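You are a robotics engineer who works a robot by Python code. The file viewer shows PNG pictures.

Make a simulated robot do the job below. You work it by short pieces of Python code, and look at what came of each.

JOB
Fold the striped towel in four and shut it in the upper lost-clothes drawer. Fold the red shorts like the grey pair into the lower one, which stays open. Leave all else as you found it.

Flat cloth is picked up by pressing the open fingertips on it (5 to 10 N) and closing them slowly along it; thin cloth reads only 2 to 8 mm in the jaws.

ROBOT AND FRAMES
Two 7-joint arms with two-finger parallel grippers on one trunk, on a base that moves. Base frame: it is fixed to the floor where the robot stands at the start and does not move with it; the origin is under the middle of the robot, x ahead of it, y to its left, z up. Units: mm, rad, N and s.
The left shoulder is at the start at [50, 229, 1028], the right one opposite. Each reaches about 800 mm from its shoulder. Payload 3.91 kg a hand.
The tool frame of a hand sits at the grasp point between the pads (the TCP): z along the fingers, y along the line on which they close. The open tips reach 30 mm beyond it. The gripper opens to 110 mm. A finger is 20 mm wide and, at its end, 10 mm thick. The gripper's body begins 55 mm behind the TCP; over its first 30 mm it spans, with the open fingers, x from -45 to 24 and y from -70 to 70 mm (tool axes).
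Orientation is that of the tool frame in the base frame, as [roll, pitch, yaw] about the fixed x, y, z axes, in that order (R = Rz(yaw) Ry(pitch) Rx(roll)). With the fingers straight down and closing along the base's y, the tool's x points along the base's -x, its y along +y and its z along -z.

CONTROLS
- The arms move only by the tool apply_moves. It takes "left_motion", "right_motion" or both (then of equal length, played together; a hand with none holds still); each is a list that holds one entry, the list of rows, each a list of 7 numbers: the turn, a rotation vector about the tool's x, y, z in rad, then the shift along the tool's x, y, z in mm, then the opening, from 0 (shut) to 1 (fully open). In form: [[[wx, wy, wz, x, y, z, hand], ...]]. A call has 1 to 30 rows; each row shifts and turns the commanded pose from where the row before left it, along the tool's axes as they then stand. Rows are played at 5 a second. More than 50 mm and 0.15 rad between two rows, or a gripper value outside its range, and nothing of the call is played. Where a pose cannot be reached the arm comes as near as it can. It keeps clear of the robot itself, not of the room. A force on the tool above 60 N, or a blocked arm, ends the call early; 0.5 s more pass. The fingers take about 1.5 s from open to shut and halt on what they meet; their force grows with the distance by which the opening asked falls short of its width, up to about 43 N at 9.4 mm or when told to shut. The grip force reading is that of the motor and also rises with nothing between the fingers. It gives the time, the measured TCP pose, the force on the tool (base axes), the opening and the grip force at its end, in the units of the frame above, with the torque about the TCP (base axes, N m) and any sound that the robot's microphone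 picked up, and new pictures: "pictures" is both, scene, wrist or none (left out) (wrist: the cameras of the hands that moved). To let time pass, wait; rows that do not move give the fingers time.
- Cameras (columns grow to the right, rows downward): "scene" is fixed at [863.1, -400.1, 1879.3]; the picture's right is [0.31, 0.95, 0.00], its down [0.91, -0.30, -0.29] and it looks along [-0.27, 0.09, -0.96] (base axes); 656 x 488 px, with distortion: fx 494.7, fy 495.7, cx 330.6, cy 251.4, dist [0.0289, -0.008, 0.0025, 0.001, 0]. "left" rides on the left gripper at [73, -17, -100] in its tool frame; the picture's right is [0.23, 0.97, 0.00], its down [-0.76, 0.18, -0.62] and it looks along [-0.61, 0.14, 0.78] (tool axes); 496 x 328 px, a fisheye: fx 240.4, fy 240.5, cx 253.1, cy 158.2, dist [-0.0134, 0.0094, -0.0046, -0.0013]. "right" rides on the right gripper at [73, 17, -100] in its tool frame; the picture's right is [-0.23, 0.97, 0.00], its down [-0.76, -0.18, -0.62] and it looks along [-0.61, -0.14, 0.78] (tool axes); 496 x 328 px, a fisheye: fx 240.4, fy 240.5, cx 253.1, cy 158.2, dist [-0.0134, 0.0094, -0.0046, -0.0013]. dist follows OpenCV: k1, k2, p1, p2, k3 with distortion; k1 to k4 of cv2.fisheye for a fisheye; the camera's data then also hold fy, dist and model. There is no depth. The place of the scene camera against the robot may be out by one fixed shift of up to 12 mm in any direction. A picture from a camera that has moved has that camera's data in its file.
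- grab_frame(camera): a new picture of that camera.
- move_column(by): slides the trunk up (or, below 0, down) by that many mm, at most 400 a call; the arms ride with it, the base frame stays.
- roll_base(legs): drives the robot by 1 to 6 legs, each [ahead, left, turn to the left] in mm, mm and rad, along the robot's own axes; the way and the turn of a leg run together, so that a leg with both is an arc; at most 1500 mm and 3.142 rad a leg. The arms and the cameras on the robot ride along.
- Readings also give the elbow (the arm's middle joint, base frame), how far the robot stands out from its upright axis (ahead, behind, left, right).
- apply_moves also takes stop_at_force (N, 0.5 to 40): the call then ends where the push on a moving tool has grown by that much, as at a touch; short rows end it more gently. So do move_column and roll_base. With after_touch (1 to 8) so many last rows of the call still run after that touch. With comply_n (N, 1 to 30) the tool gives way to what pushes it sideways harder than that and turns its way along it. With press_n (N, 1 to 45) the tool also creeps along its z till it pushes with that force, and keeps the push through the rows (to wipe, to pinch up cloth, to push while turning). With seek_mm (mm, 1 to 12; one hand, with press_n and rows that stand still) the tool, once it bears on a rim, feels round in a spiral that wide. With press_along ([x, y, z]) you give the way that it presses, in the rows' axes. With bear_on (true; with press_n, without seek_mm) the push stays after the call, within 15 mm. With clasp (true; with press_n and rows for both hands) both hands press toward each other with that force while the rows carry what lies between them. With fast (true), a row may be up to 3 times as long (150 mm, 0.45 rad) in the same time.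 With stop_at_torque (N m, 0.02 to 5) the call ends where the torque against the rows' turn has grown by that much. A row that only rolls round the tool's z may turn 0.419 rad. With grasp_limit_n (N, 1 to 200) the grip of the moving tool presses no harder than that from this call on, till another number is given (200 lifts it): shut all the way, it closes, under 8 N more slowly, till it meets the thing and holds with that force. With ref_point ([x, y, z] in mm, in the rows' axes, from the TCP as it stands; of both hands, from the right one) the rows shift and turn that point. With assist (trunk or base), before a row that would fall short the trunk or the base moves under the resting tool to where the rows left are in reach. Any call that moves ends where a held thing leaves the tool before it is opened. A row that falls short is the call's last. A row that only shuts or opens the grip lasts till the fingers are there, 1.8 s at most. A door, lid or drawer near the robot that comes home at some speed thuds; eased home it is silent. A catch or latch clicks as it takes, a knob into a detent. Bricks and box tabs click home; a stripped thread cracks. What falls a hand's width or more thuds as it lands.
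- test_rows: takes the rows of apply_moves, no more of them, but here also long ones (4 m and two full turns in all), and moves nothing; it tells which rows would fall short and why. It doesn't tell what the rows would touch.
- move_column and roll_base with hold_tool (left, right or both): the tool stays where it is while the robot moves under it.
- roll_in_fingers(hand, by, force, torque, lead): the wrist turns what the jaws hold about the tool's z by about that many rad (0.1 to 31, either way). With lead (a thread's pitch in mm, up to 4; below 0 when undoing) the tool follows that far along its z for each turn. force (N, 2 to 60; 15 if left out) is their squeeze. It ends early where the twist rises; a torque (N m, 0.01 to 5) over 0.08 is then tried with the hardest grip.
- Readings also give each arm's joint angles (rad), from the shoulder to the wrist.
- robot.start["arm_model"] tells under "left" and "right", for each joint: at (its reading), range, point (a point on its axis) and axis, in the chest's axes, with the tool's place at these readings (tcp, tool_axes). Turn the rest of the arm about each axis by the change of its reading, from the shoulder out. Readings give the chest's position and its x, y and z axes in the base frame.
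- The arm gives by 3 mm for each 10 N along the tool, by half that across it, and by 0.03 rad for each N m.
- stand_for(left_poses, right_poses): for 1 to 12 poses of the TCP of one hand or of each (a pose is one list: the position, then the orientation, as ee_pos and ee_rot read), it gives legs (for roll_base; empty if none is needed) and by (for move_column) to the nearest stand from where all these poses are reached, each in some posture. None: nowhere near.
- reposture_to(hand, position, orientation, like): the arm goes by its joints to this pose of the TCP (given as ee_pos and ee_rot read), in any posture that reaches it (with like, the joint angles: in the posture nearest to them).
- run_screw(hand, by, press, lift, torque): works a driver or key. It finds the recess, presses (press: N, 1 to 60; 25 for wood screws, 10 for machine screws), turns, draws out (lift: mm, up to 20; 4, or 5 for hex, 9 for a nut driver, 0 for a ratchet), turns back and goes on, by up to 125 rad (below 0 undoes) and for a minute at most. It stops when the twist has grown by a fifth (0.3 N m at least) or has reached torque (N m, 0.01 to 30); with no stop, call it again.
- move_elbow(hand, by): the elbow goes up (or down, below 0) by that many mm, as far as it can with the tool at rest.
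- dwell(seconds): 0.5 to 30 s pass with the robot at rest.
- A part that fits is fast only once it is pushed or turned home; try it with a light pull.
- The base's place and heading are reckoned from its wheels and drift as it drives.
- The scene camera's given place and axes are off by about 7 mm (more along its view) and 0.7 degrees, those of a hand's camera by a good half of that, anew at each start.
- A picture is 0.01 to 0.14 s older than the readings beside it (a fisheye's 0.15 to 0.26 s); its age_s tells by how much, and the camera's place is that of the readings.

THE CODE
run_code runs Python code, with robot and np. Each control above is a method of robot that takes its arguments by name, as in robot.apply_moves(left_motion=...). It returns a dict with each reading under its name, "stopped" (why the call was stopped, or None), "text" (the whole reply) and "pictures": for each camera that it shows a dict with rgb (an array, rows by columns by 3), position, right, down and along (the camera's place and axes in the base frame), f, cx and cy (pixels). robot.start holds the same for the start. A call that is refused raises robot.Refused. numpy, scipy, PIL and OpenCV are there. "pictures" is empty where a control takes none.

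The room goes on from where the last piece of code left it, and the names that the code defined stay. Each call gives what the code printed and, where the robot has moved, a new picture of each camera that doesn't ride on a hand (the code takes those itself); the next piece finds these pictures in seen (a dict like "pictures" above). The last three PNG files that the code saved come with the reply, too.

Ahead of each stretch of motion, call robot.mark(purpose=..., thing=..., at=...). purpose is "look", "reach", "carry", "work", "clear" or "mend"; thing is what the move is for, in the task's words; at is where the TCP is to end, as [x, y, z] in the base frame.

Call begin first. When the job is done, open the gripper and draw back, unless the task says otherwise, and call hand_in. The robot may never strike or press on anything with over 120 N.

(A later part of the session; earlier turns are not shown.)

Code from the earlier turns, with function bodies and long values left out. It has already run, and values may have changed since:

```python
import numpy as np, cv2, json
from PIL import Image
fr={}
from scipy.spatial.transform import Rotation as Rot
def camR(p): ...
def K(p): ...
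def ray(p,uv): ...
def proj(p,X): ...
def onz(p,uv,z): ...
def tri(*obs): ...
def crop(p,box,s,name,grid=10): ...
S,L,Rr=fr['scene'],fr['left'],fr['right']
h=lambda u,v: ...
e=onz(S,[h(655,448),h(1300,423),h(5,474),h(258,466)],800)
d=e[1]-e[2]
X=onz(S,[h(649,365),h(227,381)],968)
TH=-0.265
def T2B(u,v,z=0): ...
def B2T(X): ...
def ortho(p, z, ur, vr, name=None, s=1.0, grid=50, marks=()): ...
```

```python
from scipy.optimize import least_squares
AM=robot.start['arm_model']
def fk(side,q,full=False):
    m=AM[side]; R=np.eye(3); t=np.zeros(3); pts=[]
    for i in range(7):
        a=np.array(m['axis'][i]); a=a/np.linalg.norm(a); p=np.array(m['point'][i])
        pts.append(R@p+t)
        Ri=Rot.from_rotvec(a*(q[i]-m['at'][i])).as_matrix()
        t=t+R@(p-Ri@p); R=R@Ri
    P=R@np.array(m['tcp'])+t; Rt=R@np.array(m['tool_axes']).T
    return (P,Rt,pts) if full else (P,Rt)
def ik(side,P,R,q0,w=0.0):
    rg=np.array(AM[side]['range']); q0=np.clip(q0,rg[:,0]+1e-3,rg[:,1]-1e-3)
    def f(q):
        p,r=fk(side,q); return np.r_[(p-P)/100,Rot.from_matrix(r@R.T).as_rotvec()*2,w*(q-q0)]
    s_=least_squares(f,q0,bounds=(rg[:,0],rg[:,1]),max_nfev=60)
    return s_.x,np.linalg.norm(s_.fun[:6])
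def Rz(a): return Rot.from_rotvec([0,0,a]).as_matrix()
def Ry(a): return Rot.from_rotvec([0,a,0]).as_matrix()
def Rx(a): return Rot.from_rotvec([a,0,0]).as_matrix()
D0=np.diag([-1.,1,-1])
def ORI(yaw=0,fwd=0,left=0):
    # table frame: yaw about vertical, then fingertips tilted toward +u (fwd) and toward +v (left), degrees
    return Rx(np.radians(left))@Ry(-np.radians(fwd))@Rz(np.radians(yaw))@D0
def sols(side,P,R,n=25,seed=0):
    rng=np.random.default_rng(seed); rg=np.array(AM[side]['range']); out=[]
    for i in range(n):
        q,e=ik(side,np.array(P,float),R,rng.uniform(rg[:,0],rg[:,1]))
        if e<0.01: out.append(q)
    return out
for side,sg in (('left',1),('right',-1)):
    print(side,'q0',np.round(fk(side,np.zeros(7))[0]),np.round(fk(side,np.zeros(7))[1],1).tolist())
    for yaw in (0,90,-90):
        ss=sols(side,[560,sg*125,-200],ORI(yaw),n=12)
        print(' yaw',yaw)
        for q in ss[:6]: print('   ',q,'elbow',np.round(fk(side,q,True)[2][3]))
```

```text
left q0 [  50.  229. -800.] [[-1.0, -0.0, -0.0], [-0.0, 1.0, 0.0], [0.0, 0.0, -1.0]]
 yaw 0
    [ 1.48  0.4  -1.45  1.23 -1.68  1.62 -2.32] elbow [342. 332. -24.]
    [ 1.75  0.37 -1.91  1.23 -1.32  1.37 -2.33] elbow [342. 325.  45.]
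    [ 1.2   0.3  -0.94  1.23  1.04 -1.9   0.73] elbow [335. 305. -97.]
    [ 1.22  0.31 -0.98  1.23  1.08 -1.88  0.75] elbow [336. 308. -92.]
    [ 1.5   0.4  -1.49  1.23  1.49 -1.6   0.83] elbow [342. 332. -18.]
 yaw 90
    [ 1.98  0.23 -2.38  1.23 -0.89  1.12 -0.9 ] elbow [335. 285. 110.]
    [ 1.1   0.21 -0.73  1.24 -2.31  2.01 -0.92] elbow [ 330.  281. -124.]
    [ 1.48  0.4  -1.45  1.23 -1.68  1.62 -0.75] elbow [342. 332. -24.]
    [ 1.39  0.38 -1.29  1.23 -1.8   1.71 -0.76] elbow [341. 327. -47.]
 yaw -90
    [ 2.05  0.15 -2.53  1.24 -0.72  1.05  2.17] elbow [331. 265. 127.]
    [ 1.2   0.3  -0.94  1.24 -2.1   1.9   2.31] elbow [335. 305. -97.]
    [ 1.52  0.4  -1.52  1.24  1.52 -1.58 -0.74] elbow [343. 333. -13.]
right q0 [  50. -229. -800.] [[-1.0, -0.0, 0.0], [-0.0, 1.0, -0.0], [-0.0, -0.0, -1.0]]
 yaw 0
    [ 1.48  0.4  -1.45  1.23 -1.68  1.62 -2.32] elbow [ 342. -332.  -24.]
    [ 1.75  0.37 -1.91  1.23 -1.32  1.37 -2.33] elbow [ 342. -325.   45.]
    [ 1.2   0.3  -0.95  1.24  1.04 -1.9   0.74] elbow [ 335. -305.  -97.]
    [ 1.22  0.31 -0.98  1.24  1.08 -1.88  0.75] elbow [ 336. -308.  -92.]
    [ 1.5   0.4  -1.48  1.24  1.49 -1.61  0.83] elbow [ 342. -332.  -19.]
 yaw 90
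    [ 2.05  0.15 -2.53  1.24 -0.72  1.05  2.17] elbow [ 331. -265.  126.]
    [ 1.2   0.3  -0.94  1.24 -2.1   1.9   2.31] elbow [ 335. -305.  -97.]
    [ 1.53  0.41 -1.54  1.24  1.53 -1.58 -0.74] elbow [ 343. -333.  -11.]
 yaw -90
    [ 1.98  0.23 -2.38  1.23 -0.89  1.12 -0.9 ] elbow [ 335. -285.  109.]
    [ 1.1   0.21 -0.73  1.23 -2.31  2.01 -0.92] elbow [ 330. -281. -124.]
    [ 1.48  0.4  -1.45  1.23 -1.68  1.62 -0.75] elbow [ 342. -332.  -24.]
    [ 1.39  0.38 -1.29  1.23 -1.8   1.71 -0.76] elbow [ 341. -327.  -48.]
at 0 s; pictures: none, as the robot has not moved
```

```python
from scipy.interpolate import CubicSpline, PchipInterpolator
from scipy.spatial.transform import Slerp, RotationSpline
st=dict(robot.start)
RT=Rz(TH)
PICS=[]
def upd(r):
    for k,v in r.items():
        if k not in ('pictures',): st[k]=v
    return r
def pose(side):
    P=np.array(st[side+'_ee_pos'],float); R=Rot.from_euler('xyz',st[side+'_ee_rot']).as_matrix()
    return RT.T@P, RT.T@R
OPEN={'left':1.0,'right':1.0}
def dense(side,wps,start=None,N=400):
    P0,R0=start if start is not None else pose(side)
    Ps=[P0]; Rs=[R0]; Gs=[OPEN[side]]
    for w in wps:
        Ps.append(np.array(w[0],float) if w[0] is not None else Ps[-1]); Rs.append(w[1] if len(w)>1 and w[1] is not None else Rs[-1]); Gs.append(w[2] if len(w)>2 and w[2] is not None else Gs[-1])
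    return np.array(Ps),Rs,np.array(Gs)
def plan(W,step=40,rstep=0.12,n=None,ease=True,starts={}):
    D={s_:dense(s_,w,starts.get(s_)) for s_,w in W.items()}
    m=len(next(iter(D.values()))[0])
    seg=np.zeros(m-1)
    for P,Rs,G in D.values():
        for i in range(m-1):
            seg[i]=max(seg[i],np.linalg.norm(P[i+1]-P[i])/step,Rot.from_matrix(Rs[i].T@Rs[i+1]).magnitude()/rstep,abs(G[i+1]-G[i])*6,1e-2)
    t=np.r_[0,np.cumsum(seg)]
    nn=n or max(1,int(np.ceil(t[-1]*(1.12 if ease else 1)))+(1 if ease else 0))
    while True:
        x=np.arange(nn+1)/nn
        if ease and nn>3:
            w=np.ones(nn); w[0]=w[-1]=.45
            if nn>7: w[1]=w[-2]=.85
            x=np.r_[0,np.cumsum(w)]/w.sum()
        tt=np.clip(x*t[-1],0,t[-1]); out={}; ok=True; poses={}
        for s_,(P,Rs,G) in D.items():
            Pi=PchipInterpolator(t,P)(tt) if m>2 else P[0]+np.outer(tt/t[-1],P[1]-P[0])
            Ri=Slerp(t,Rot.from_matrix(np.array(Rs)))(tt).as_matrix(); Gi=np.interp(tt,t,G)
            rows=[]
            for i in range(nn):
                w_=Rot.from_matrix(Ri[i].T@Ri[i+1]).as_rotvec(); d=Ri[i].T@(Pi[i+1]-Pi[i])
                if np.linalg.norm(w_)>.148 or np.linalg.norm(d)>49.5: ok=False
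                rows.append([float(a) for a in np.r_[w_,d,np.clip(Gi[i+1],0,1)]])
            out[s_]=rows; poses[s_]=(Pi,Ri)
        if ok: break
        nn+=1
    return out,poses
def show(r=None):
    for s_ in ('left','right'):
        P,R=pose(s_); print(s_,'T',np.round(P,1),'z',R[:,2],'y',R[:,1],'w',st[s_+'_grip_width'],'gf',st[s_+'_grip_force'],'F',RT.T@np.array(st[s_+'_contact_force']),'q',st[s_+'_joint angles'],'elb',np.round(B2T(st[s_+'_elbow'])))
    b=st['robot x, y, heading']; print('base T',np.round(B2T([b[0],b[1],0])[:2],1),round(b[2]-TH,3),'chest z',st['chest position'][2],'clock',st['clock'],'stopped',st['stopped'])
    if r is not None:
        known=('clock','left_','right_','trunk travel','robot x','stands out','chest ')
        for ln in r['text'].split('\n'):
            if ln.strip() and not ln.startswith(known): print('  >',ln)
def test(W,**kw):
    rows,_=plan(W,**kw); n=len(next(iter(rows.values()))); print('rows',n)
    if n>30:
        kw=dict(kw); rows={s_:v for s_,v in rows.items()}
        print('too long'); return
    r=robot.test_rows(**{s_+'_motion':[v] for s_,v in rows.items()}); print(r['text'])
def go(W,opts={},hold=0,quiet=False,**kw):
    rows,_=plan(W,**kw)
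    for s_ in rows: rows[s_]+= [[0,0,0,0,0,0,rows[s_][-1][6]]]*hold
    n=len(next(iter(rows.values())))
    for i in range(0,n,30):
        r=upd(robot.apply_moves(**{s_+'_motion':[v[i:i+30]] for s_,v in rows.items()},**opts))
        if r['stopped']: break
    for s_ in rows: OPEN[s_]=rows[s_][-1][6]
    if not quiet: show(r)
    return r
def mark(purpose,thing,at): robot.mark(purpose=purpose,thing=thing,at=[float(round(a,1)) for a in RT@np.array(at,float)])
def snap(c,name=None,s=2):
    p=robot.grab_frame(camera=c)['pictures'][c]; PICS.append((c,p))
    if name:
        im=Image.fromarray(p['rgb']); im.resize((im.width*s,im.height*s),Image.LANCZOS).save(name)
    return p
def tT(*obs):
    X,e=tri(*obs); return np.round(B2T(X),1),e
def onT(p,uv,z): return np.round(B2T(onz(p,uv,z)),1)
def onU(p,uv,u):
    d=ray(p,uv)@RT; o=RT.T@p['position']; t=(u-o[0])/d[:,0]; return np.round((o+d*t[:,None]).squeeze(),1)
for z in (1000,1020,1040): print(z,onT(S,[(169.5,333),(248,329.5)],z))
print('lower front from R',onU(Rr,[(94.5,116),(314,119),(130,82),(299.5,82),(169,98),(231.5,98)],517))
print('upper front from L',onU(L,[(40,229.5),(59,196),(8,182)],850))
show()
test({'right':[((600,-320,1215),ORI(-90,55))]})
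```

```text
1000 [[ 809.7 -438.1 1000. ]
 [ 810.7 -300.2 1000. ]]
1020 [[ 812.6 -431.8 1020. ]
 [ 813.6 -297.  1020. ]]
1040 [[ 815.5 -425.5 1040. ]
 [ 816.5 -293.8 1040. ]]
lower front from R [[ 517.  -563.9  962. ]
 [ 517.  -152.6  965.2]
 [ 517.  -565.4  785.6]
 [ 517.  -146.4  783.1]
 [ 517.  -422.9  894.7]
 [ 517.  -297.7  894.9]]
upper front from L [[ 850.  -138.  1104.3]
 [ 850.  -140.1 1001.8]
 [ 850.  -293.8 1043.3]]
left T [ 393.8  142.7 1180.1] z [ 0.   -0.01 -1.  ] y [-0.26  0.96 -0.01] w 110.0 gf 0.0 F [0. 0. 0.] q [2.667, 0.068, -2.22, 1.122, -0.414, 1.744, -2.365] elb [ 135.  279. 1298.]
right T [ 401.6 -261.8 1217.5] z [-0.  0. -1.] y [-0.27  0.96  0.  ] w 110.0 gf 0.0 F [0. 0. 0.] q [0.01, 2.405, 0.52, 1.45, -0.689, 2.018, -2.826] elb [ 175. -398. 1265.]
base T [ 2.2 -2.6] 0.265 chest z 1027.9 clock 0.0 stopped None
rows 20
every row is in reach
at 0 s; pictures: scene
```

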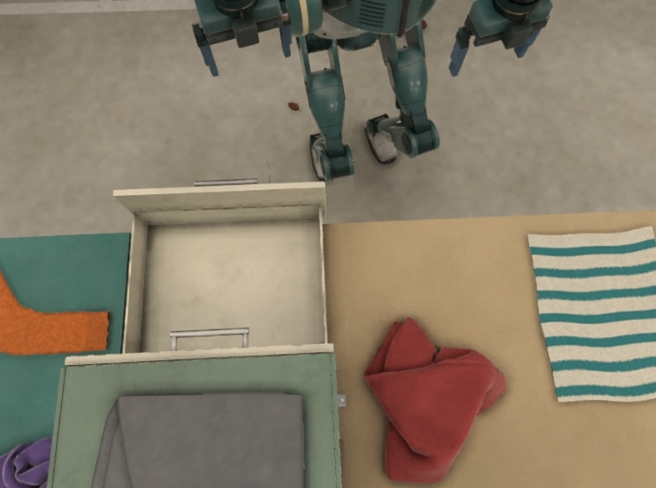

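```python
mark('reach','upper lost-clothes drawer handle',(816,-360,1040))
r=go({'right':[((630,-335,1215),ORI(-90,55),0.55)]})
R1=snap('right','a.png')
ortho(R1,1115,(800,1300),(-620,-100),'b.png',s=2);
```

```text
left T [ 393.8  142.9 1180.2] z [ 0.   -0.01 -1.  ] y [-0.26  0.96 -0.01] w 110.0 gf 0.0 F [ 0.05 -0.19 -0.2 ] q [2.667, 0.066, -2.22, 1.119, -0.414, 1.745, -2.365] elb [ 135.  279. 1298.]
right T [ 630.2 -334.5 1214.9] z [ 0.82 -0.   -0.58] y [0.58 0.   0.82] w 61.0 gf 0.0 F [-0.57  1.71  0.1 ] q [-0.044, 2.365, 0.199, 1.421, -1.115, 0.866, -1.178] elb [ 192. -407. 1250.]
base T [ 2.2 -2.6] 0.265 chest z 1027.3 clock 4.4 stopped None
  > right joints allow a turn about the tool's z of: [4.363, -1.92]
at 4 s; pictures: scene, a.png, b.png
```

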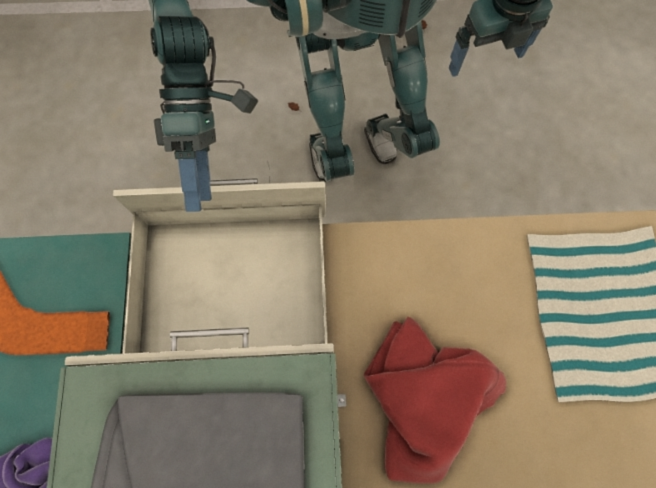

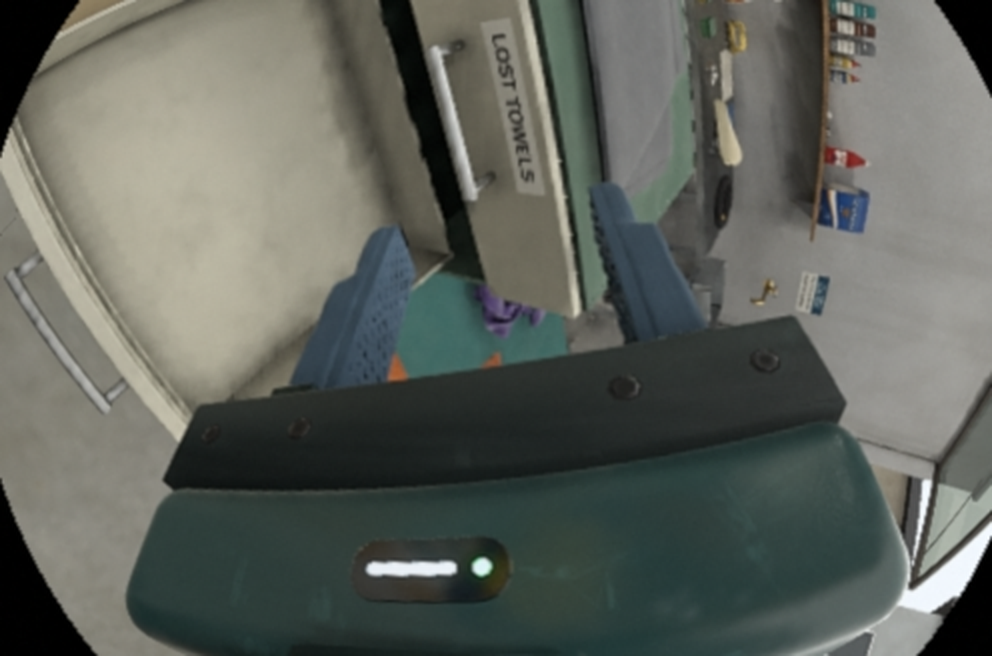

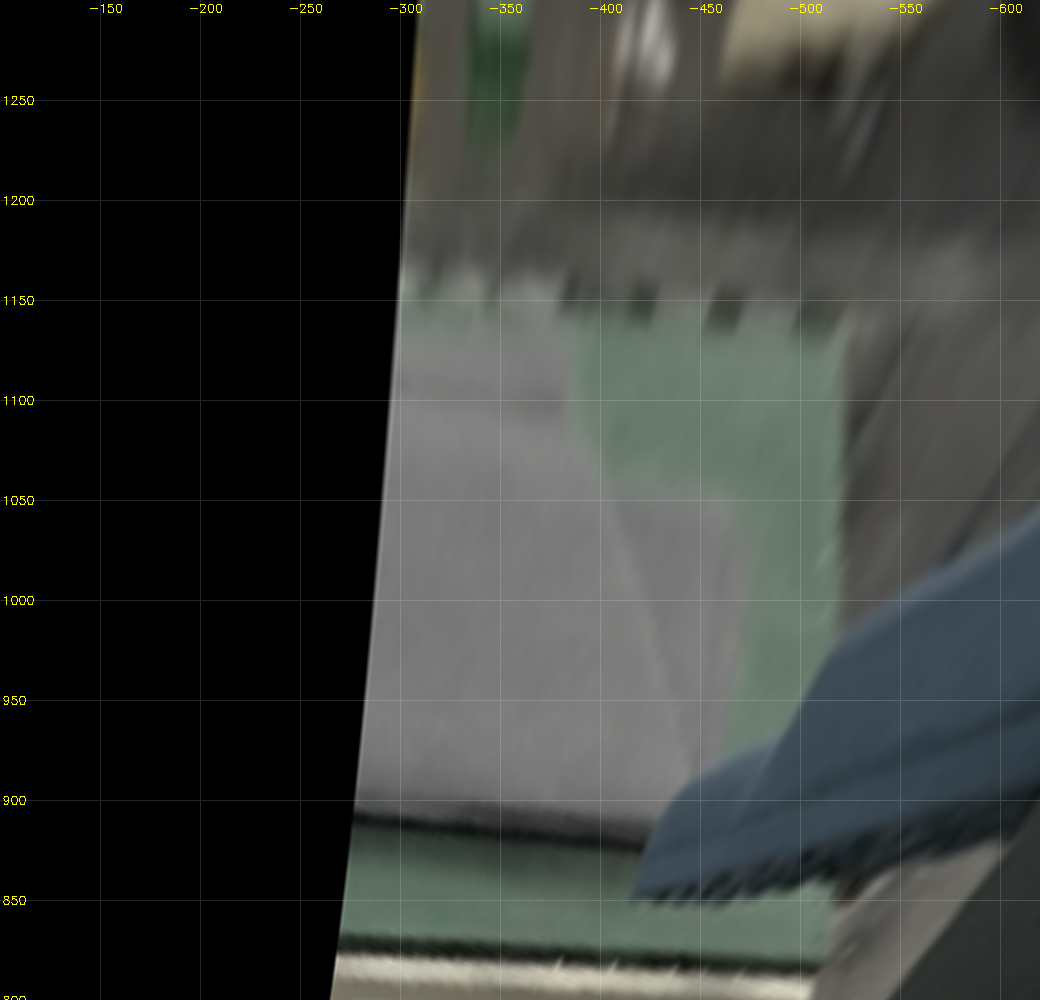

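```python
crop(R1,(190,0,380,170),6,'a.png')
print(tT((S,(248,329.5)),(R1,h(436,46))),tT((S,(169.5,333)),(R1,h(472,199))))
print('front top right',tT((S,(64.5,357)),(R1,h(571,315))))
print('lower handle',tT((Rr,h(472,168)),(R1,h(11,274)),(S,h(515,360))),tT((Rr,h(330,167)),(R1,h(108,411)),(S,h(389,366))))
print('lower handle hand only',tT((Rr,h(472,168)),(R1,h(11,274))),tT((Rr,h(330,167)),(R1,h(108,411))))
a=ortho(R1,1100,(820,1280),(-600,-150),s=2.2); g=a.astype(float); g=np.clip((g-90)*3.5+60,0,255).astype(np.uint8); Image.fromarray(g).save('b.png')
a=ortho(S,1100,(820,1280),(-600,-150),s=2.2); g=a.astype(float); g=np.clip((g-80)*3.5+60,0,255).astype(np.uint8); Image.fromarray(g).save('c.png')
```

```text
(array([ 815.9, -290.4, 1036.4]), [3.9, 3.9]) (array([ 815.5, -422.4, 1027.2]), [7.0, 7.0])
front top right (array([ 854. , -568.6, 1074.1]), [9.5, 9.5])
lower handle (array([ 487.3, -288.2,  908.6]), [4.9, 13.0, 9.5]) (array([ 484.9, -423.4,  901.1]), [2.9, 12.9, 10.2])
lower handle hand only (array([ 493.4, -286.6,  878.7]), [4.1, 4.1]) (array([ 490.2, -427.9,  878.9]), [5.6, 5.6])
at 4 s; pictures: a.png, b.png, c.png
```

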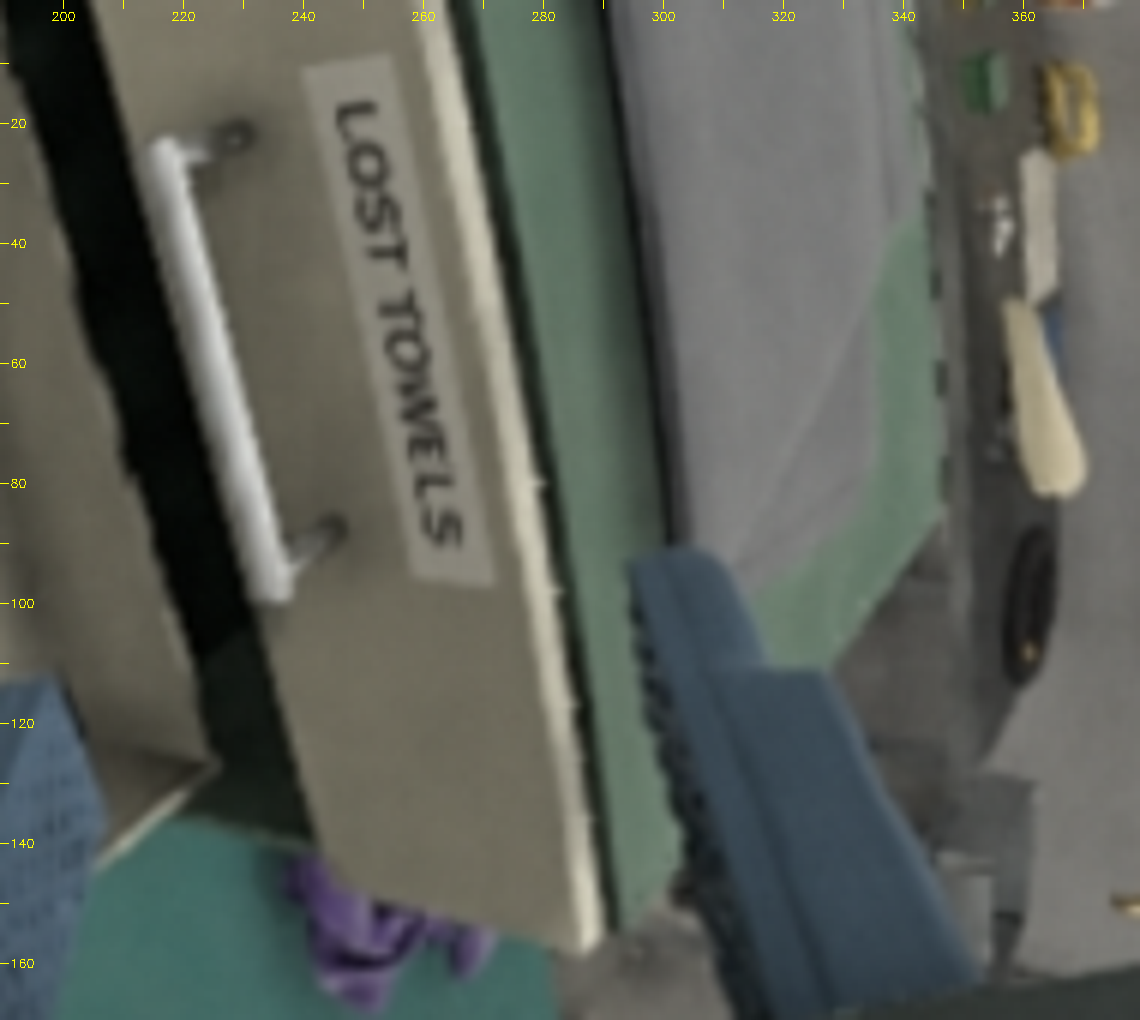

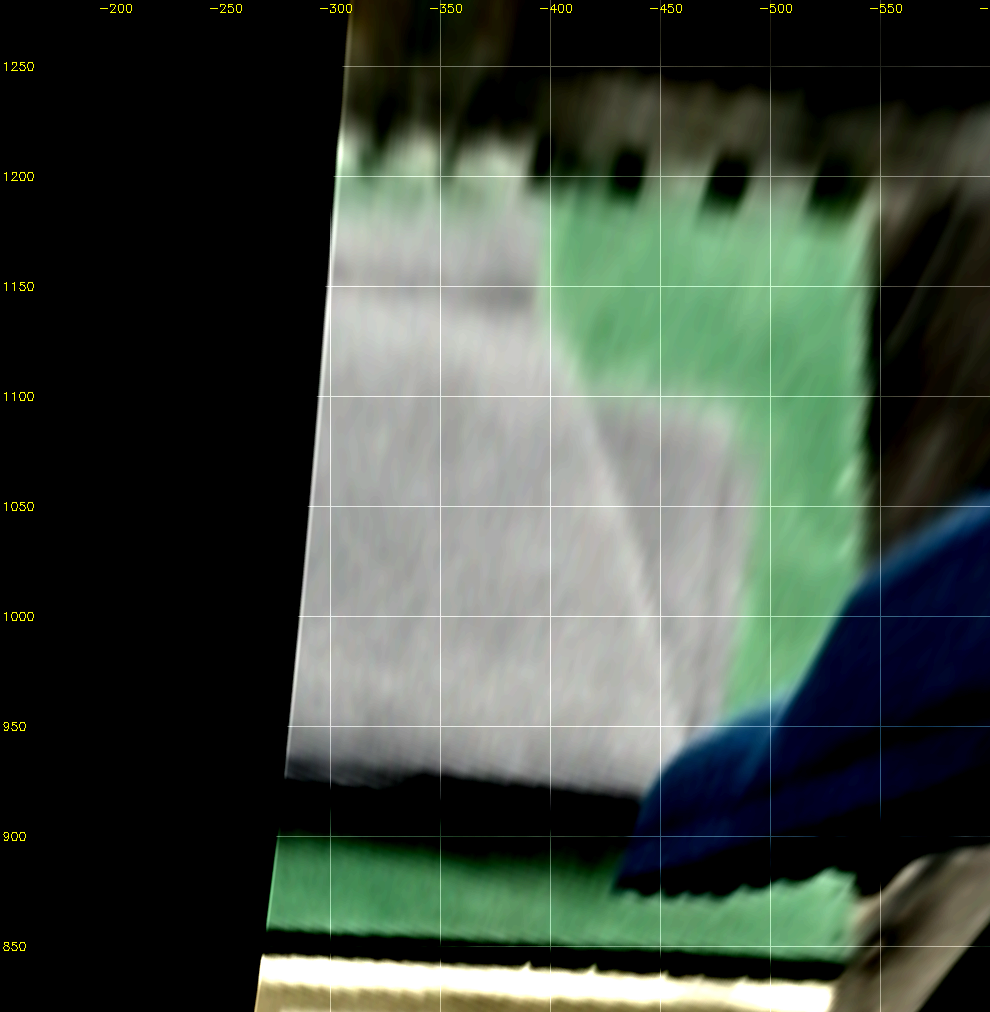

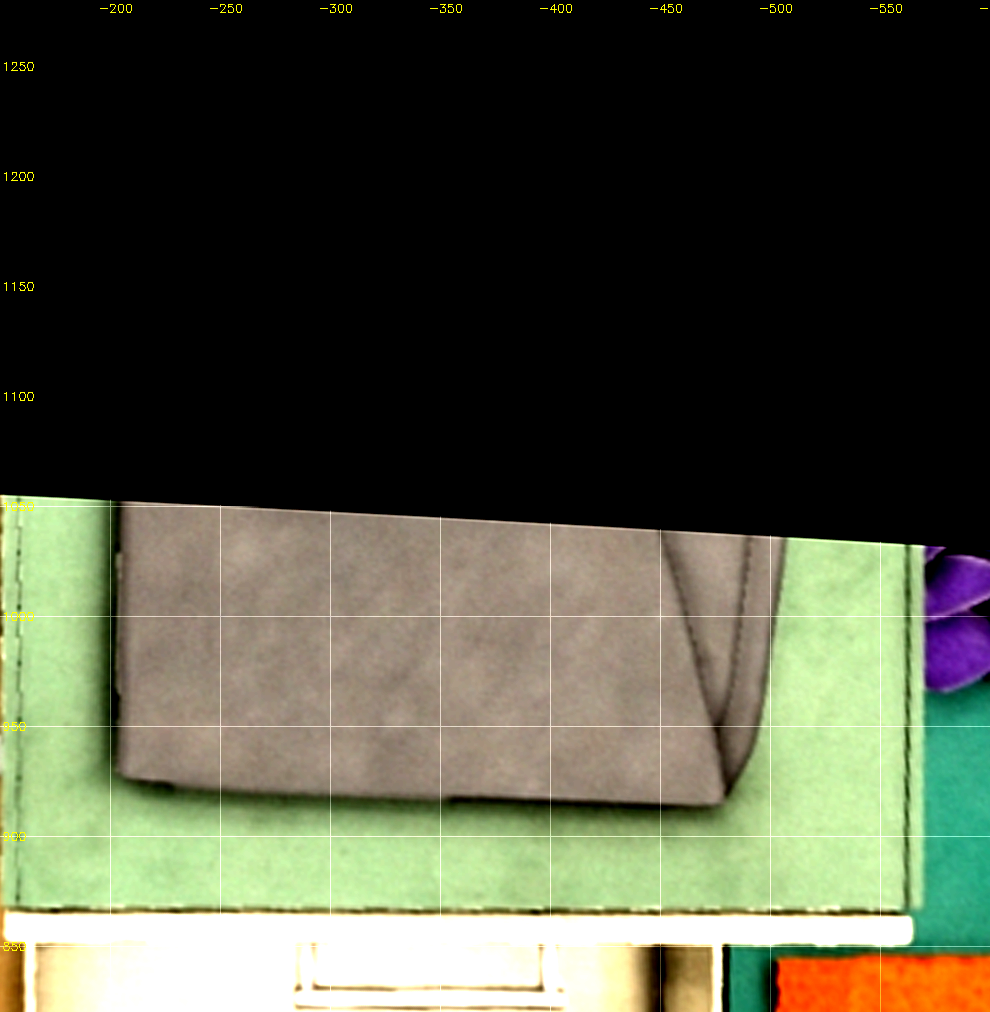

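```python
r=go({'right':[((748,-356,1057),ORI(-90,70),0.38)]})
R2=snap('right','a.png')
crop(R2,(170,0,340,200),5,'b.png')
```

```text
left T [ 393.8  142.8 1180.2] z [ 0.   -0.01 -1.  ] y [-0.26  0.96 -0.01] w 110.0 gf 0.1 F [ 0.08 -0.29  0.3 ] q [2.667, 0.068, -2.22, 1.121, -0.414, 1.745, -2.365] elb [ 135.  279. 1298.]
right T [ 748.6 -356.2 1057.3] z [ 0.94  0.01 -0.34] y [0.34 0.   0.94] w 43.4 gf 0.1 F [-0.99  2.11  0.  ] q [-0.529, 2.215, 0.225, 1.391, -2.073, 0.257, -0.368] elb [ 280. -415. 1181.]
base T [ 2.2 -2.6] 0.265 chest z 1027.4 clock 6.3 stopped None
  > right joints allow a turn about the tool's z of: [3.84, -3.665]
at 6 s; pictures: scene, a.png, b.png
```

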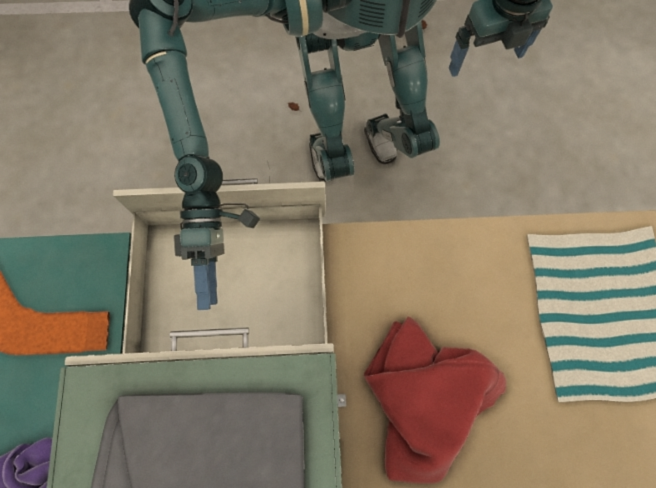

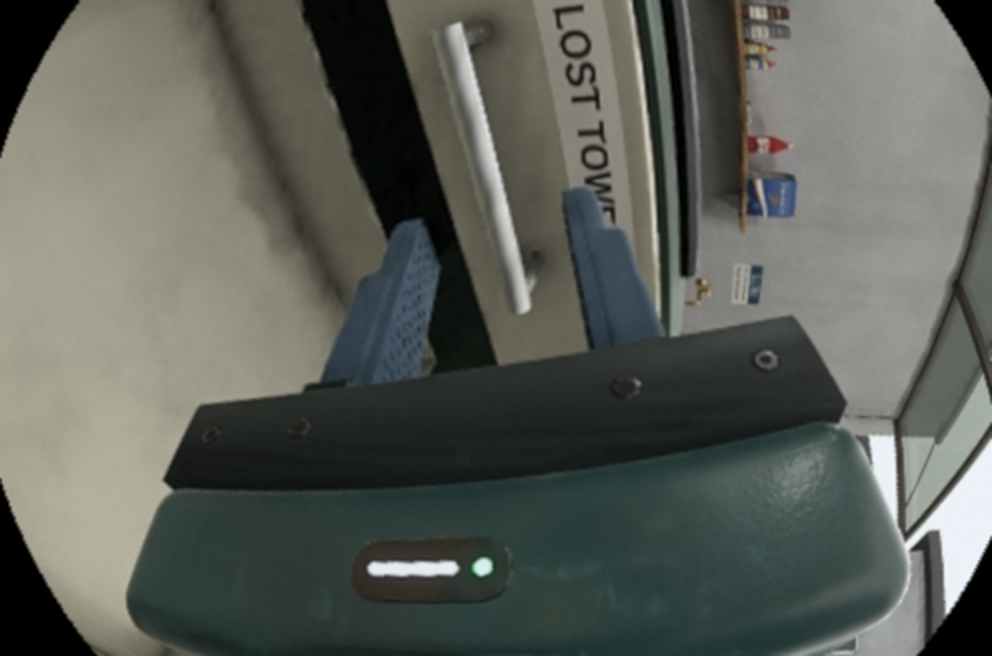

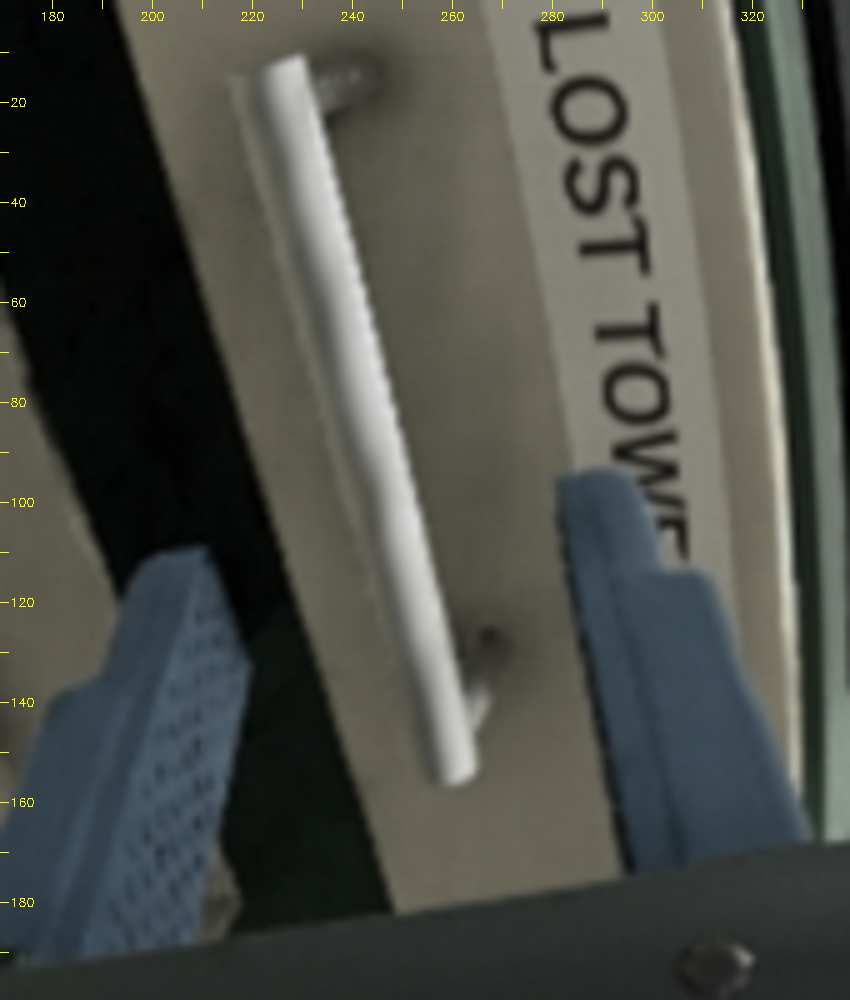

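```python
print(tT((R1,(216.5,23)),(R2,(224.5,12.5))),tT((R1,(235,99)),(R2,(259.5,155))))
print('posts',tT((R1,(228.5,21.5)),(R2,(240,14.5))),tT((R1,(244.5,87.5)),(R2,(268,128.5))))
# line triangulation
def linetri(obs):
    N=[];b=[]
    for p,uv in obs:
        d=ray(p,uv)@RT; n=np.cross(d[0],d[1]); n/=np.linalg.norm(n); N.append(n); b.append(n@(RT.T@p['position']))
    return np.array(N),np.array(b)
N,b=linetri([(R1,[(216.5,23),(235,99)]),(R2,[(224.5,12.5),(259.5,155)]),(S,[(169.5,333),(248,329.5)])])
for idx in ([0,1],[1,2],[0,2]):
    print(idx,np.linalg.solve(N[idx][:,[0,2]],b[idx]-N[idx][:,1]*(-356)))
S2=seen['scene']; crop(S2,(160,240,260,350),8,'a.png')
P,R=pose('right'); print(proj(S2,[RT@(P+R@np.array([0,y,30])) for y in (-26,26,32)]))
```

```text
(array([ 825.2, -288.2, 1024.1]), [0.7, 0.7]) (array([ 815.3, -414.3, 1025.5]), [0.2, 0.2])
posts (array([ 851.8, -293.3, 1023.9]), [1.4, 1.4]) (array([ 844.9, -406.3, 1026.1]), [1.2, 1.2])
[0, 1] [ 819.26 1025.23]
[1, 2] [ 814.27 1027.73]
[0, 2] [ 814.57 1029.82]
[[213.88 304.86]
 [207.   309.88]
 [206.15 310.5 ]]
at 6 s; pictures: a.png
```

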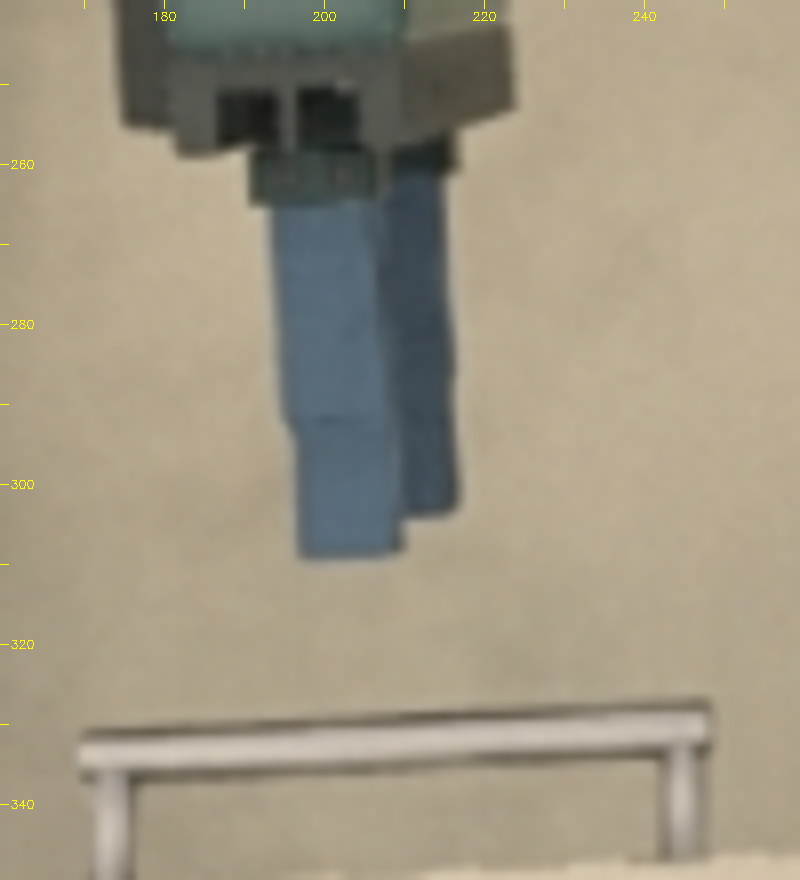

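```python
r=go({'right':[((806,-353,1030.5),ORI(-90,70),0.30)]},step=25)
r=upd(robot.apply_moves(right_motion=[[[0,0,0,0,0,0,0]]])); OPEN['right']=0; show(r)
R3=snap('right','a.png')
```

```text
left T [ 393.7  142.4 1180.3] z [ 0.   -0.01 -1.  ] y [-0.26  0.96 -0.01] w 110.0 gf 0.1 F [-0.02 -0.32  0.  ] q [2.667, 0.066, -2.22, 1.121, -0.414, 1.745, -2.365] elb [ 135.  279. 1298.]
right T [ 806.2 -352.5 1031.2] z [ 0.94 -0.   -0.34] y [ 0.34 -0.    0.94] w 34.6 gf 0.1 F [-0.36  2.08  0.  ] q [-0.805, 2.419, 0.169, 1.082, -1.707, 0.063, -0.494] elb [ 338. -355. 1176.]
base T [ 2.2 -2.6] 0.265 chest z 1027.7 clock 7.6 stopped None
  > right joints allow a turn about the tool's z of: [3.84, -3.665]
left T [ 393.7  142.8 1180.1] z [ 0.   -0.01 -1.  ] y [-0.26  0.96 -0.01] w 110.0 gf 0.1 F [-0.14 -0.25 -0.2 ] q [2.667, 0.068, -2.22, 1.121, -0.414, 1.744, -2.365] elb [ 135.  279. 1298.]
right T [ 806.3 -352.4 1032.3] z [ 0.94 -0.   -0.34] y [ 0.34 -0.    0.94] w 11.6 gf 43.4 F [1.62 1.68 2.7 ] q [-0.805, 2.419, 0.169, 1.08, -1.709, 0.061, -0.492] elb [ 338. -355. 1176.]
base T [ 2.2 -2.6] 0.265 chest z 1027.7 clock 8.3 stopped None
  > right joints allow a turn about the tool's z of: [3.84, -3.665]
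at 8 s; pictures: scene, a.png
```

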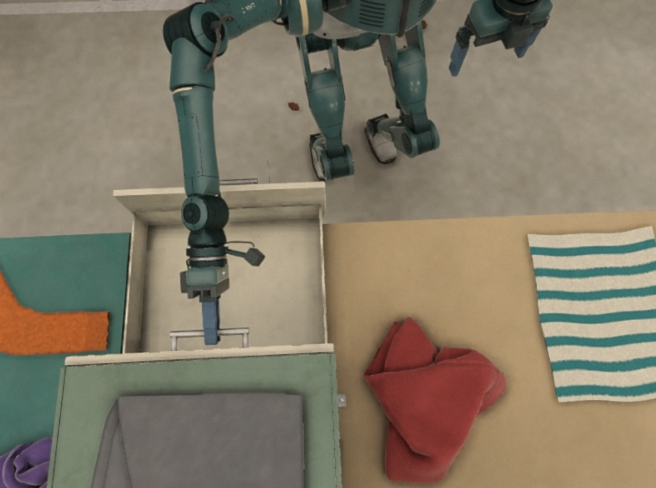

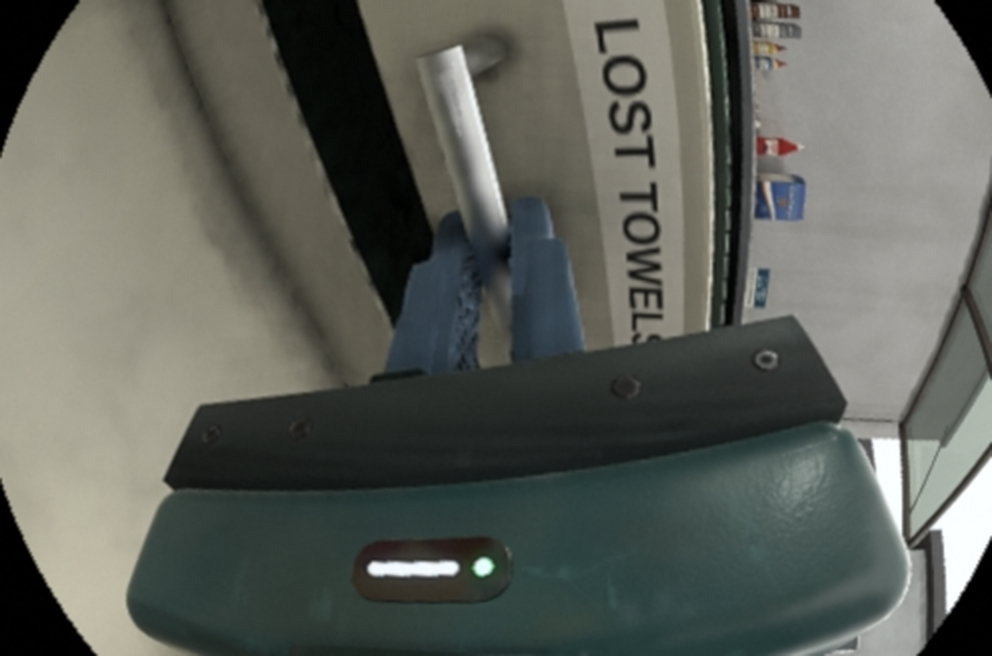

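```python
P,R=pose('right'); PH0=P.copy()
tgt=P+np.array([-280,1.5,0])
test({'right':[(tgt,R,0)]},step=22)
mark('work','upper lost-clothes drawer',tgt)
r=go({'right':[(tgt,R,0)]},opts=dict(comply_n=6),step=22)
```

```text
rows 16
every row is in reach
left T [ 395.2  142.4 1179.6] z [ 0.   -0.01 -1.  ] y [-0.26  0.96 -0.01] w 110.0 gf 0.1 F [ 0.27 -0.24  0.3 ] q [2.667, 0.068, -2.22, 1.121, -0.414, 1.745, -2.365] elb [ 135.  279. 1298.]
right T [ 531.  -346.7 1030.1] z [ 0.94 -0.04 -0.34] y [ 0.34 -0.    0.94] w 11.6 gf 43.2 F [11.95 -0.9   2.  ] q [-0.101, 1.065, 0.721, 2.304, -2.379, 1.335, -1.019] elb [ 182. -476.  888.]
base T [ 2.2 -2.6] 0.265 chest z 1027.9 clock 11.9 stopped None
  > right joints allow a turn about the tool's z of: [4.887, -2.269]
at 12 s; pictures: scene
```

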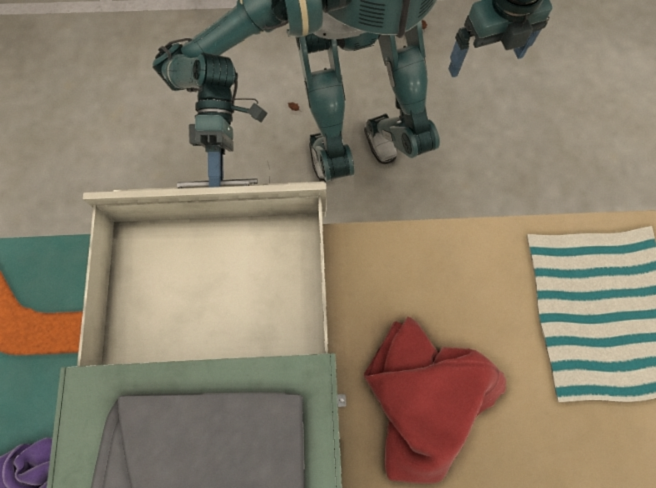

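```python
S3=seen['scene']
d=ray(S,(398,33))[0]; t=(-3-S['position'][1])/d[1]; print('chest front',S['position']+d*t)
print('upper front now',onT(S3,[(326,183.5),(82.5,194)],1088),'shut',onT(S,[(333,343.5),(64.5,357)],1088))
print('floor corners',onT(S3,[(115,222),(318,214)],980))
for zc in (1028,1128,1178):
  for (ub,vb) in ((330,385),(345,385)):
    o=[]
    for side,v,yaw in (('left',568,90),('right',327,-90)):
        for (u,z,f) in ((925,830,0),(780,940,8),(657,845,18)):
            ss=sols(side,[u-ub,v-vb,z-zc],ORI(yaw,f),n=5)
            o.append(None if not ss else round(ss[0][3],2))
    print(zc,ub,vb,o)
```

```text
chest front [141.56  -3.   929.61]
upper front now [[ 577.1 -150.4 1088. ]
 [ 576.3 -570.  1088. ]] shut [[ 852.1 -152.1 1088. ]
 [ 850.8 -571.  1088. ]]
floor corners [[ 588.6 -558.5  980. ]
 [ 591.4 -167.6  980. ]]
1028 330 385 [np.float64(1.06), np.float64(1.89), None, np.float64(0.86), np.float64(1.74), None]
1028 345 385 [np.float64(1.16), np.float64(1.95), None, np.float64(0.98), np.float64(1.8), None]
1128 330 385 [np.float64(0.98), np.float64(1.95), np.float64(2.45), np.float64(0.76), np.float64(1.8), np.float64(2.26)]
1128 345 385 [np.float64(1.09), np.float64(2.01), np.float64(2.49), np.float64(0.89), np.float64(1.86), np.float64(2.3)]
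1178 330 385 [np.float64(0.88), np.float64(1.93), np.float64(2.36), np.float64(0.62), np.float64(1.78), np.float64(2.19)]
1178 345 385 [np.float64(1.0), np.float64(1.99), np.float64(2.4), np.float64(0.78), np.float64(1.84), np.float64(2.22)]
at 12 s; pictures: none, as the robot has not moved
```

```python
def rel(p):
    b=st['robot x, y, heading']; X=Rz(b[2])@np.array([p[0],p[1],0.])+np.array([b[0],b[1],p[2]]); return RT.T@X
def relO(O): return Rz(st['robot x, y, heading'][2]-TH)@O
P,R=pose('right'); PH1=P.copy()
PL,RL=pose('left')
tr=rel((430,-70,1010)); tl=rel((430,190,1010))
W={'right':[(P+np.array([-42,0,16]),R,0.45),(P+np.array([-95,110,30]),relO(ORI(-95,45,-8)),0.45),(tr,relO(ORI(-90)),0.45)],
   'left':[(PL+np.array([0,8,-4]),RL,1.0),(PL+np.array([-15,75,-50]),relO(ORI(30)),0.8),(tl,relO(ORI(90)),0.45)]}
print(tr,tl)
test(W)
```

```text
[ 435.49   42.44 1010.  ] [ 367.39  293.36 1010.  ]
rows 19
right hand would fall short: row 18, 19 (row 18: joint 2 at its end (1 is at the shoulder); short by 28.0 mm and 0.07 rad; the last pose is in reach with the trunk moved by 50.0 mm; with assist the robot looks for a place from which the rows are in reach)
at 12 s; pictures: scene
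```

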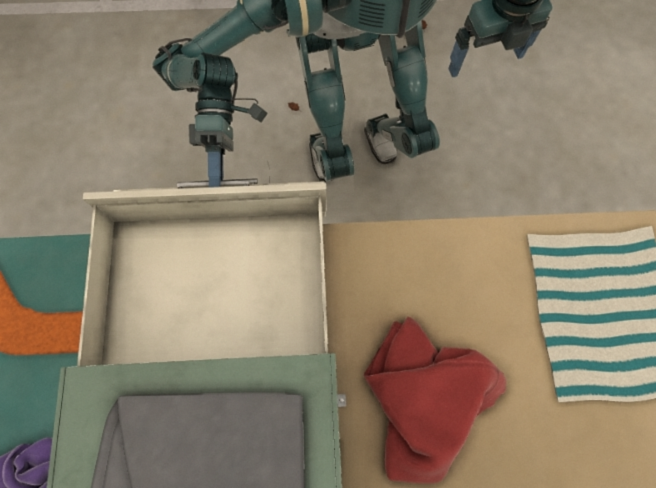

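```python
tr=rel((420,-85,950)); tl=rel((420,190,950))
W={'right':[(P+np.array([-42,0,16]),R,0.45),(P+np.array([-100,110,15]),relO(ORI(-95,45,-8)),0.45),(tr,relO(ORI(-90)),0.45)],
   'left':[(PL+np.array([0,8,-4]),RL,1.0),(PL+np.array([-15,75,-70]),relO(ORI(30)),0.8),(tl,relO(ORI(90)),0.45)]}
test(W)
```

```text
rows 19
right hand would fall short: row 18, 19 (row 18: joint 1, 2 at its end (1 is at the shoulder); short by 5.0 mm and 0.017 rad; another posture of the arm reaches the last pose; with assist the robot looks for a place from which the rows are in reach)
at 12 s; pictures: scene
```

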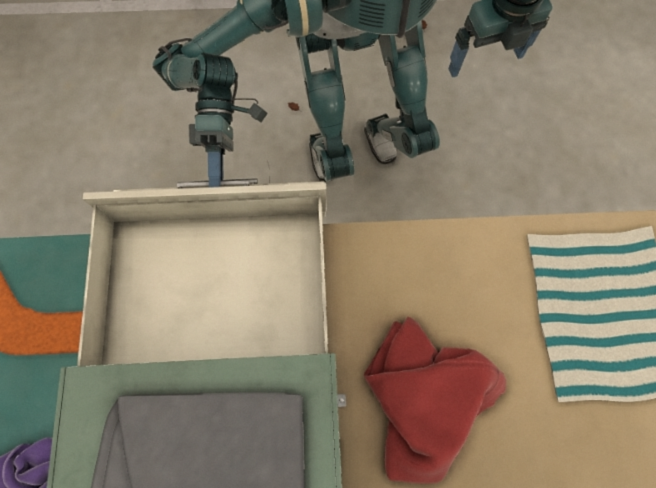

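```python
def quiet_test(W,**kw):
    rows,_=plan(W,**kw); n=len(next(iter(rows.values())))
    if n>30: return n,'too long'
    return n,robot.test_rows(**{s_+'_motion':[v] for s_,v in rows.items()})['text']
tr=rel((430,-60,950)); tl=rel((430,200,950))
for mid,f in (((-70,170,0),65),((-80,200,-20),60),((-70,250,-20),60),((-100,150,-30),50)):
    W={'right':[(P+np.array([-42,0,16]),R,0.45),(P+np.array(mid),ORI(-85,f,8),0.45),(tr,relO(ORI(-90)),0.45)]}
    print(mid,f,quiet_test(W))
```

```text
(-70, 170, 0) 65 (20, 'right hand would fall short: row 6, 7, 8, 9 (row 6: joint 4 at its end (1 is at the shoulder); short by 20.0 mm and 0.017 rad; the last pose is in reach with the trunk moved by 50.0 mm; with assist the robot looks for a place from which the rows are in reach)')
(-80, 200, -20) 60 (20, 'right hand would fall short: row 6, 7, 8, 9 (row 6: joint 4 at its end (1 is at the shoulder); short by 17.0 mm and 0.017 rad; the last pose is in reach with the trunk moved by 50.0 mm; with assist the robot looks for a place from which the rows are in reach)')
(-70, 250, -20) 60 (22, 'right hand would fall short: row 7, 8, 9, 10, 11 (row 7: joint 4 at its end (1 is at the shoulder); short by 37.0 mm and 0.017 rad; the last pose is in reach with the trunk moved by 50.0 mm; with assist the robot looks for a place from which the rows are in reach)')
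(-100, 150, -30) 50 (18, 'right hand would fall short: row 6, 7, 8 (row 6: joint 4 at its end (1 is at the shoulder); short by 11.0 mm and 0.017 rad; the last pose is in reach with the trunk moved by 50.0 mm; with assist the robot looks for a place from which the rows are in reach)')
at 12 s; pictures: scene
```

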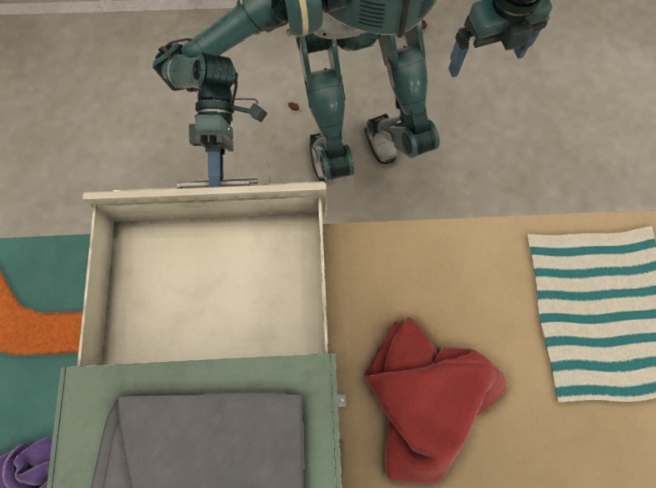

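```python
for mid,f in (((-60,170,0),50),((-65,170,-10),42),((-55,200,-10),45)):
    W={'right':[(P+np.array([-42,0,16]),R,0.45),(P+np.array(mid),ORI(-85,f,5),0.45),(tr,relO(ORI(-90)),0.45)],
       'left':[(PL+np.array([0,8,-4]),RL,1.0),(PL+np.array([-10,90,-80]),relO(ORI(35)),0.8),(tl,relO(ORI(90)),0.45)]}
    print(mid,f,quiet_test(W))
```

```text
(-60, 170, 0) 50 (19, 'right hand would fall short: row 17, 18, 19 (row 17: joint 1, 2 at its end (1 is at the shoulder); short by 11.0 mm and 0.035 rad; the last pose is in reach with the trunk moved by 50.0 mm; with assist the robot looks for a place from which the rows are in reach)')
(-65, 170, -10) 42 (19, 'right hand would fall short: row 17, 18, 19 (row 17: joint 1, 2 at its end (1 is at the shoulder); short by 11.0 mm and 0.035 rad; the last pose is in reach with the trunk moved by 50.0 mm; with assist the robot looks for a place from which the rows are in reach)')
(-55, 200, -10) 45 (19, 'right hand would fall short: row 17, 18, 19 (row 17: joint 1, 2 at its end (1 is at the shoulder); short by 22.0 mm and 0.087 rad; the last pose is in reach with the trunk moved by 50.0 mm; with assist the robot looks for a place from which the rows are in reach)')
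at 12 s; pictures: scene
```

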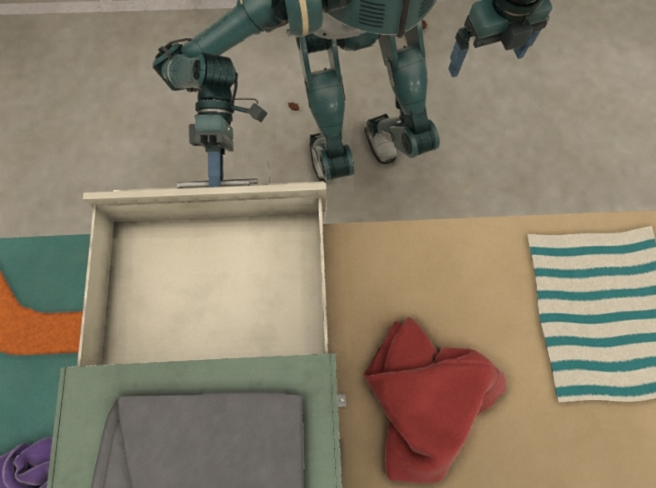

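```python
def leg_to(u,v,hd=0.0):
    b=st['robot x, y, heading']; X=T2B(u,v)[:2]-np.array(b[:2]); a=b[2]
    d=Rz(-a)[:2,:2]@X; th=(hd+TH)-a
    V=np.eye(2) if abs(th)<1e-4 else np.array([[np.sin(th)/th,-(1-np.cos(th))/th],[(1-np.cos(th))/th,np.sin(th)/th]])
    x=np.linalg.solve(V,d); return [float(x[0]),float(x[1]),float(th)]
W={'right':[(P+np.array([-42,0,16]),R,0.45),(P+np.array([-58,55,30]),ORI(-90,63),0.45)]}
n,t=quiet_test(W); print(n,t)
if 'every row' in t:
    mark('clear','upper lost-clothes drawer handle',P+np.array([-58,55,30]))
    upd(robot.apply_moves(right_motion=[[[0,0,0,0,0,0,0.35]]])); OPEN['right']=0.35
    r=go(W)
    mark('reach','striped towel',(925,327,830))
    r=upd(robot.move_column(by=120)); show(r)
    print(leg_to(330,385), st['stands out'])
```

```text
6 every row is in reach
left T [ 394.2  142.5 1180.1] z [ 0.   -0.01 -1.  ] y [-0.26  0.96 -0.01] w 110.0 gf 0.0 F [-0.07 -0.12  0.3 ] q [2.667, 0.066, -2.22, 1.121, -0.414, 1.745, -2.365] elb [ 135.  279. 1298.]
right T [ 468.4 -289.4 1061.9] z [ 0.89  0.   -0.45] y [ 0.45 -0.    0.89] w 49.6 gf 0.1 F [-0.52  1.52 -0.1 ] q [-0.016, 1.279, 0.766, 2.466, -2.11, 1.606, -0.764] elb [ 200. -495.  952.]
base T [ 2.2 -2.6] 0.265 chest z 1027.6 clock 14.7 stopped None
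  > right joints allow a turn about the tool's z of: [4.014, -2.269]
left T [ 394.1  142.8 1299.3] z [ 0.   -0.01 -1.  ] y [-0.26  0.96 -0.01] w 110.0 gf 0.0 F [ 0.08 -0.29  0.  ] q [2.667, 0.068, -2.22, 1.122, -0.414, 1.744, -2.363] elb [ 135.  279. 1418.]
right T [ 468.6 -289.6 1181. ] z [ 0.89  0.01 -0.45] y [0.45 0.   0.89] w 49.6 gf 0.0 F [-0.26  2.11  0.1 ] q [-0.026, 1.278, 0.775, 2.466, -2.108, 1.6, -0.766] elb [ 199. -495. 1071.]
base T [ 2.2 -2.6] 0.265 chest z 1147.2 clock 16.8 stopped None
[377.2765009419056, 341.9156437630968, -0.265] [460.0, 300.0, 300.0, 600.0]
at 17 s; pictures: scene
```

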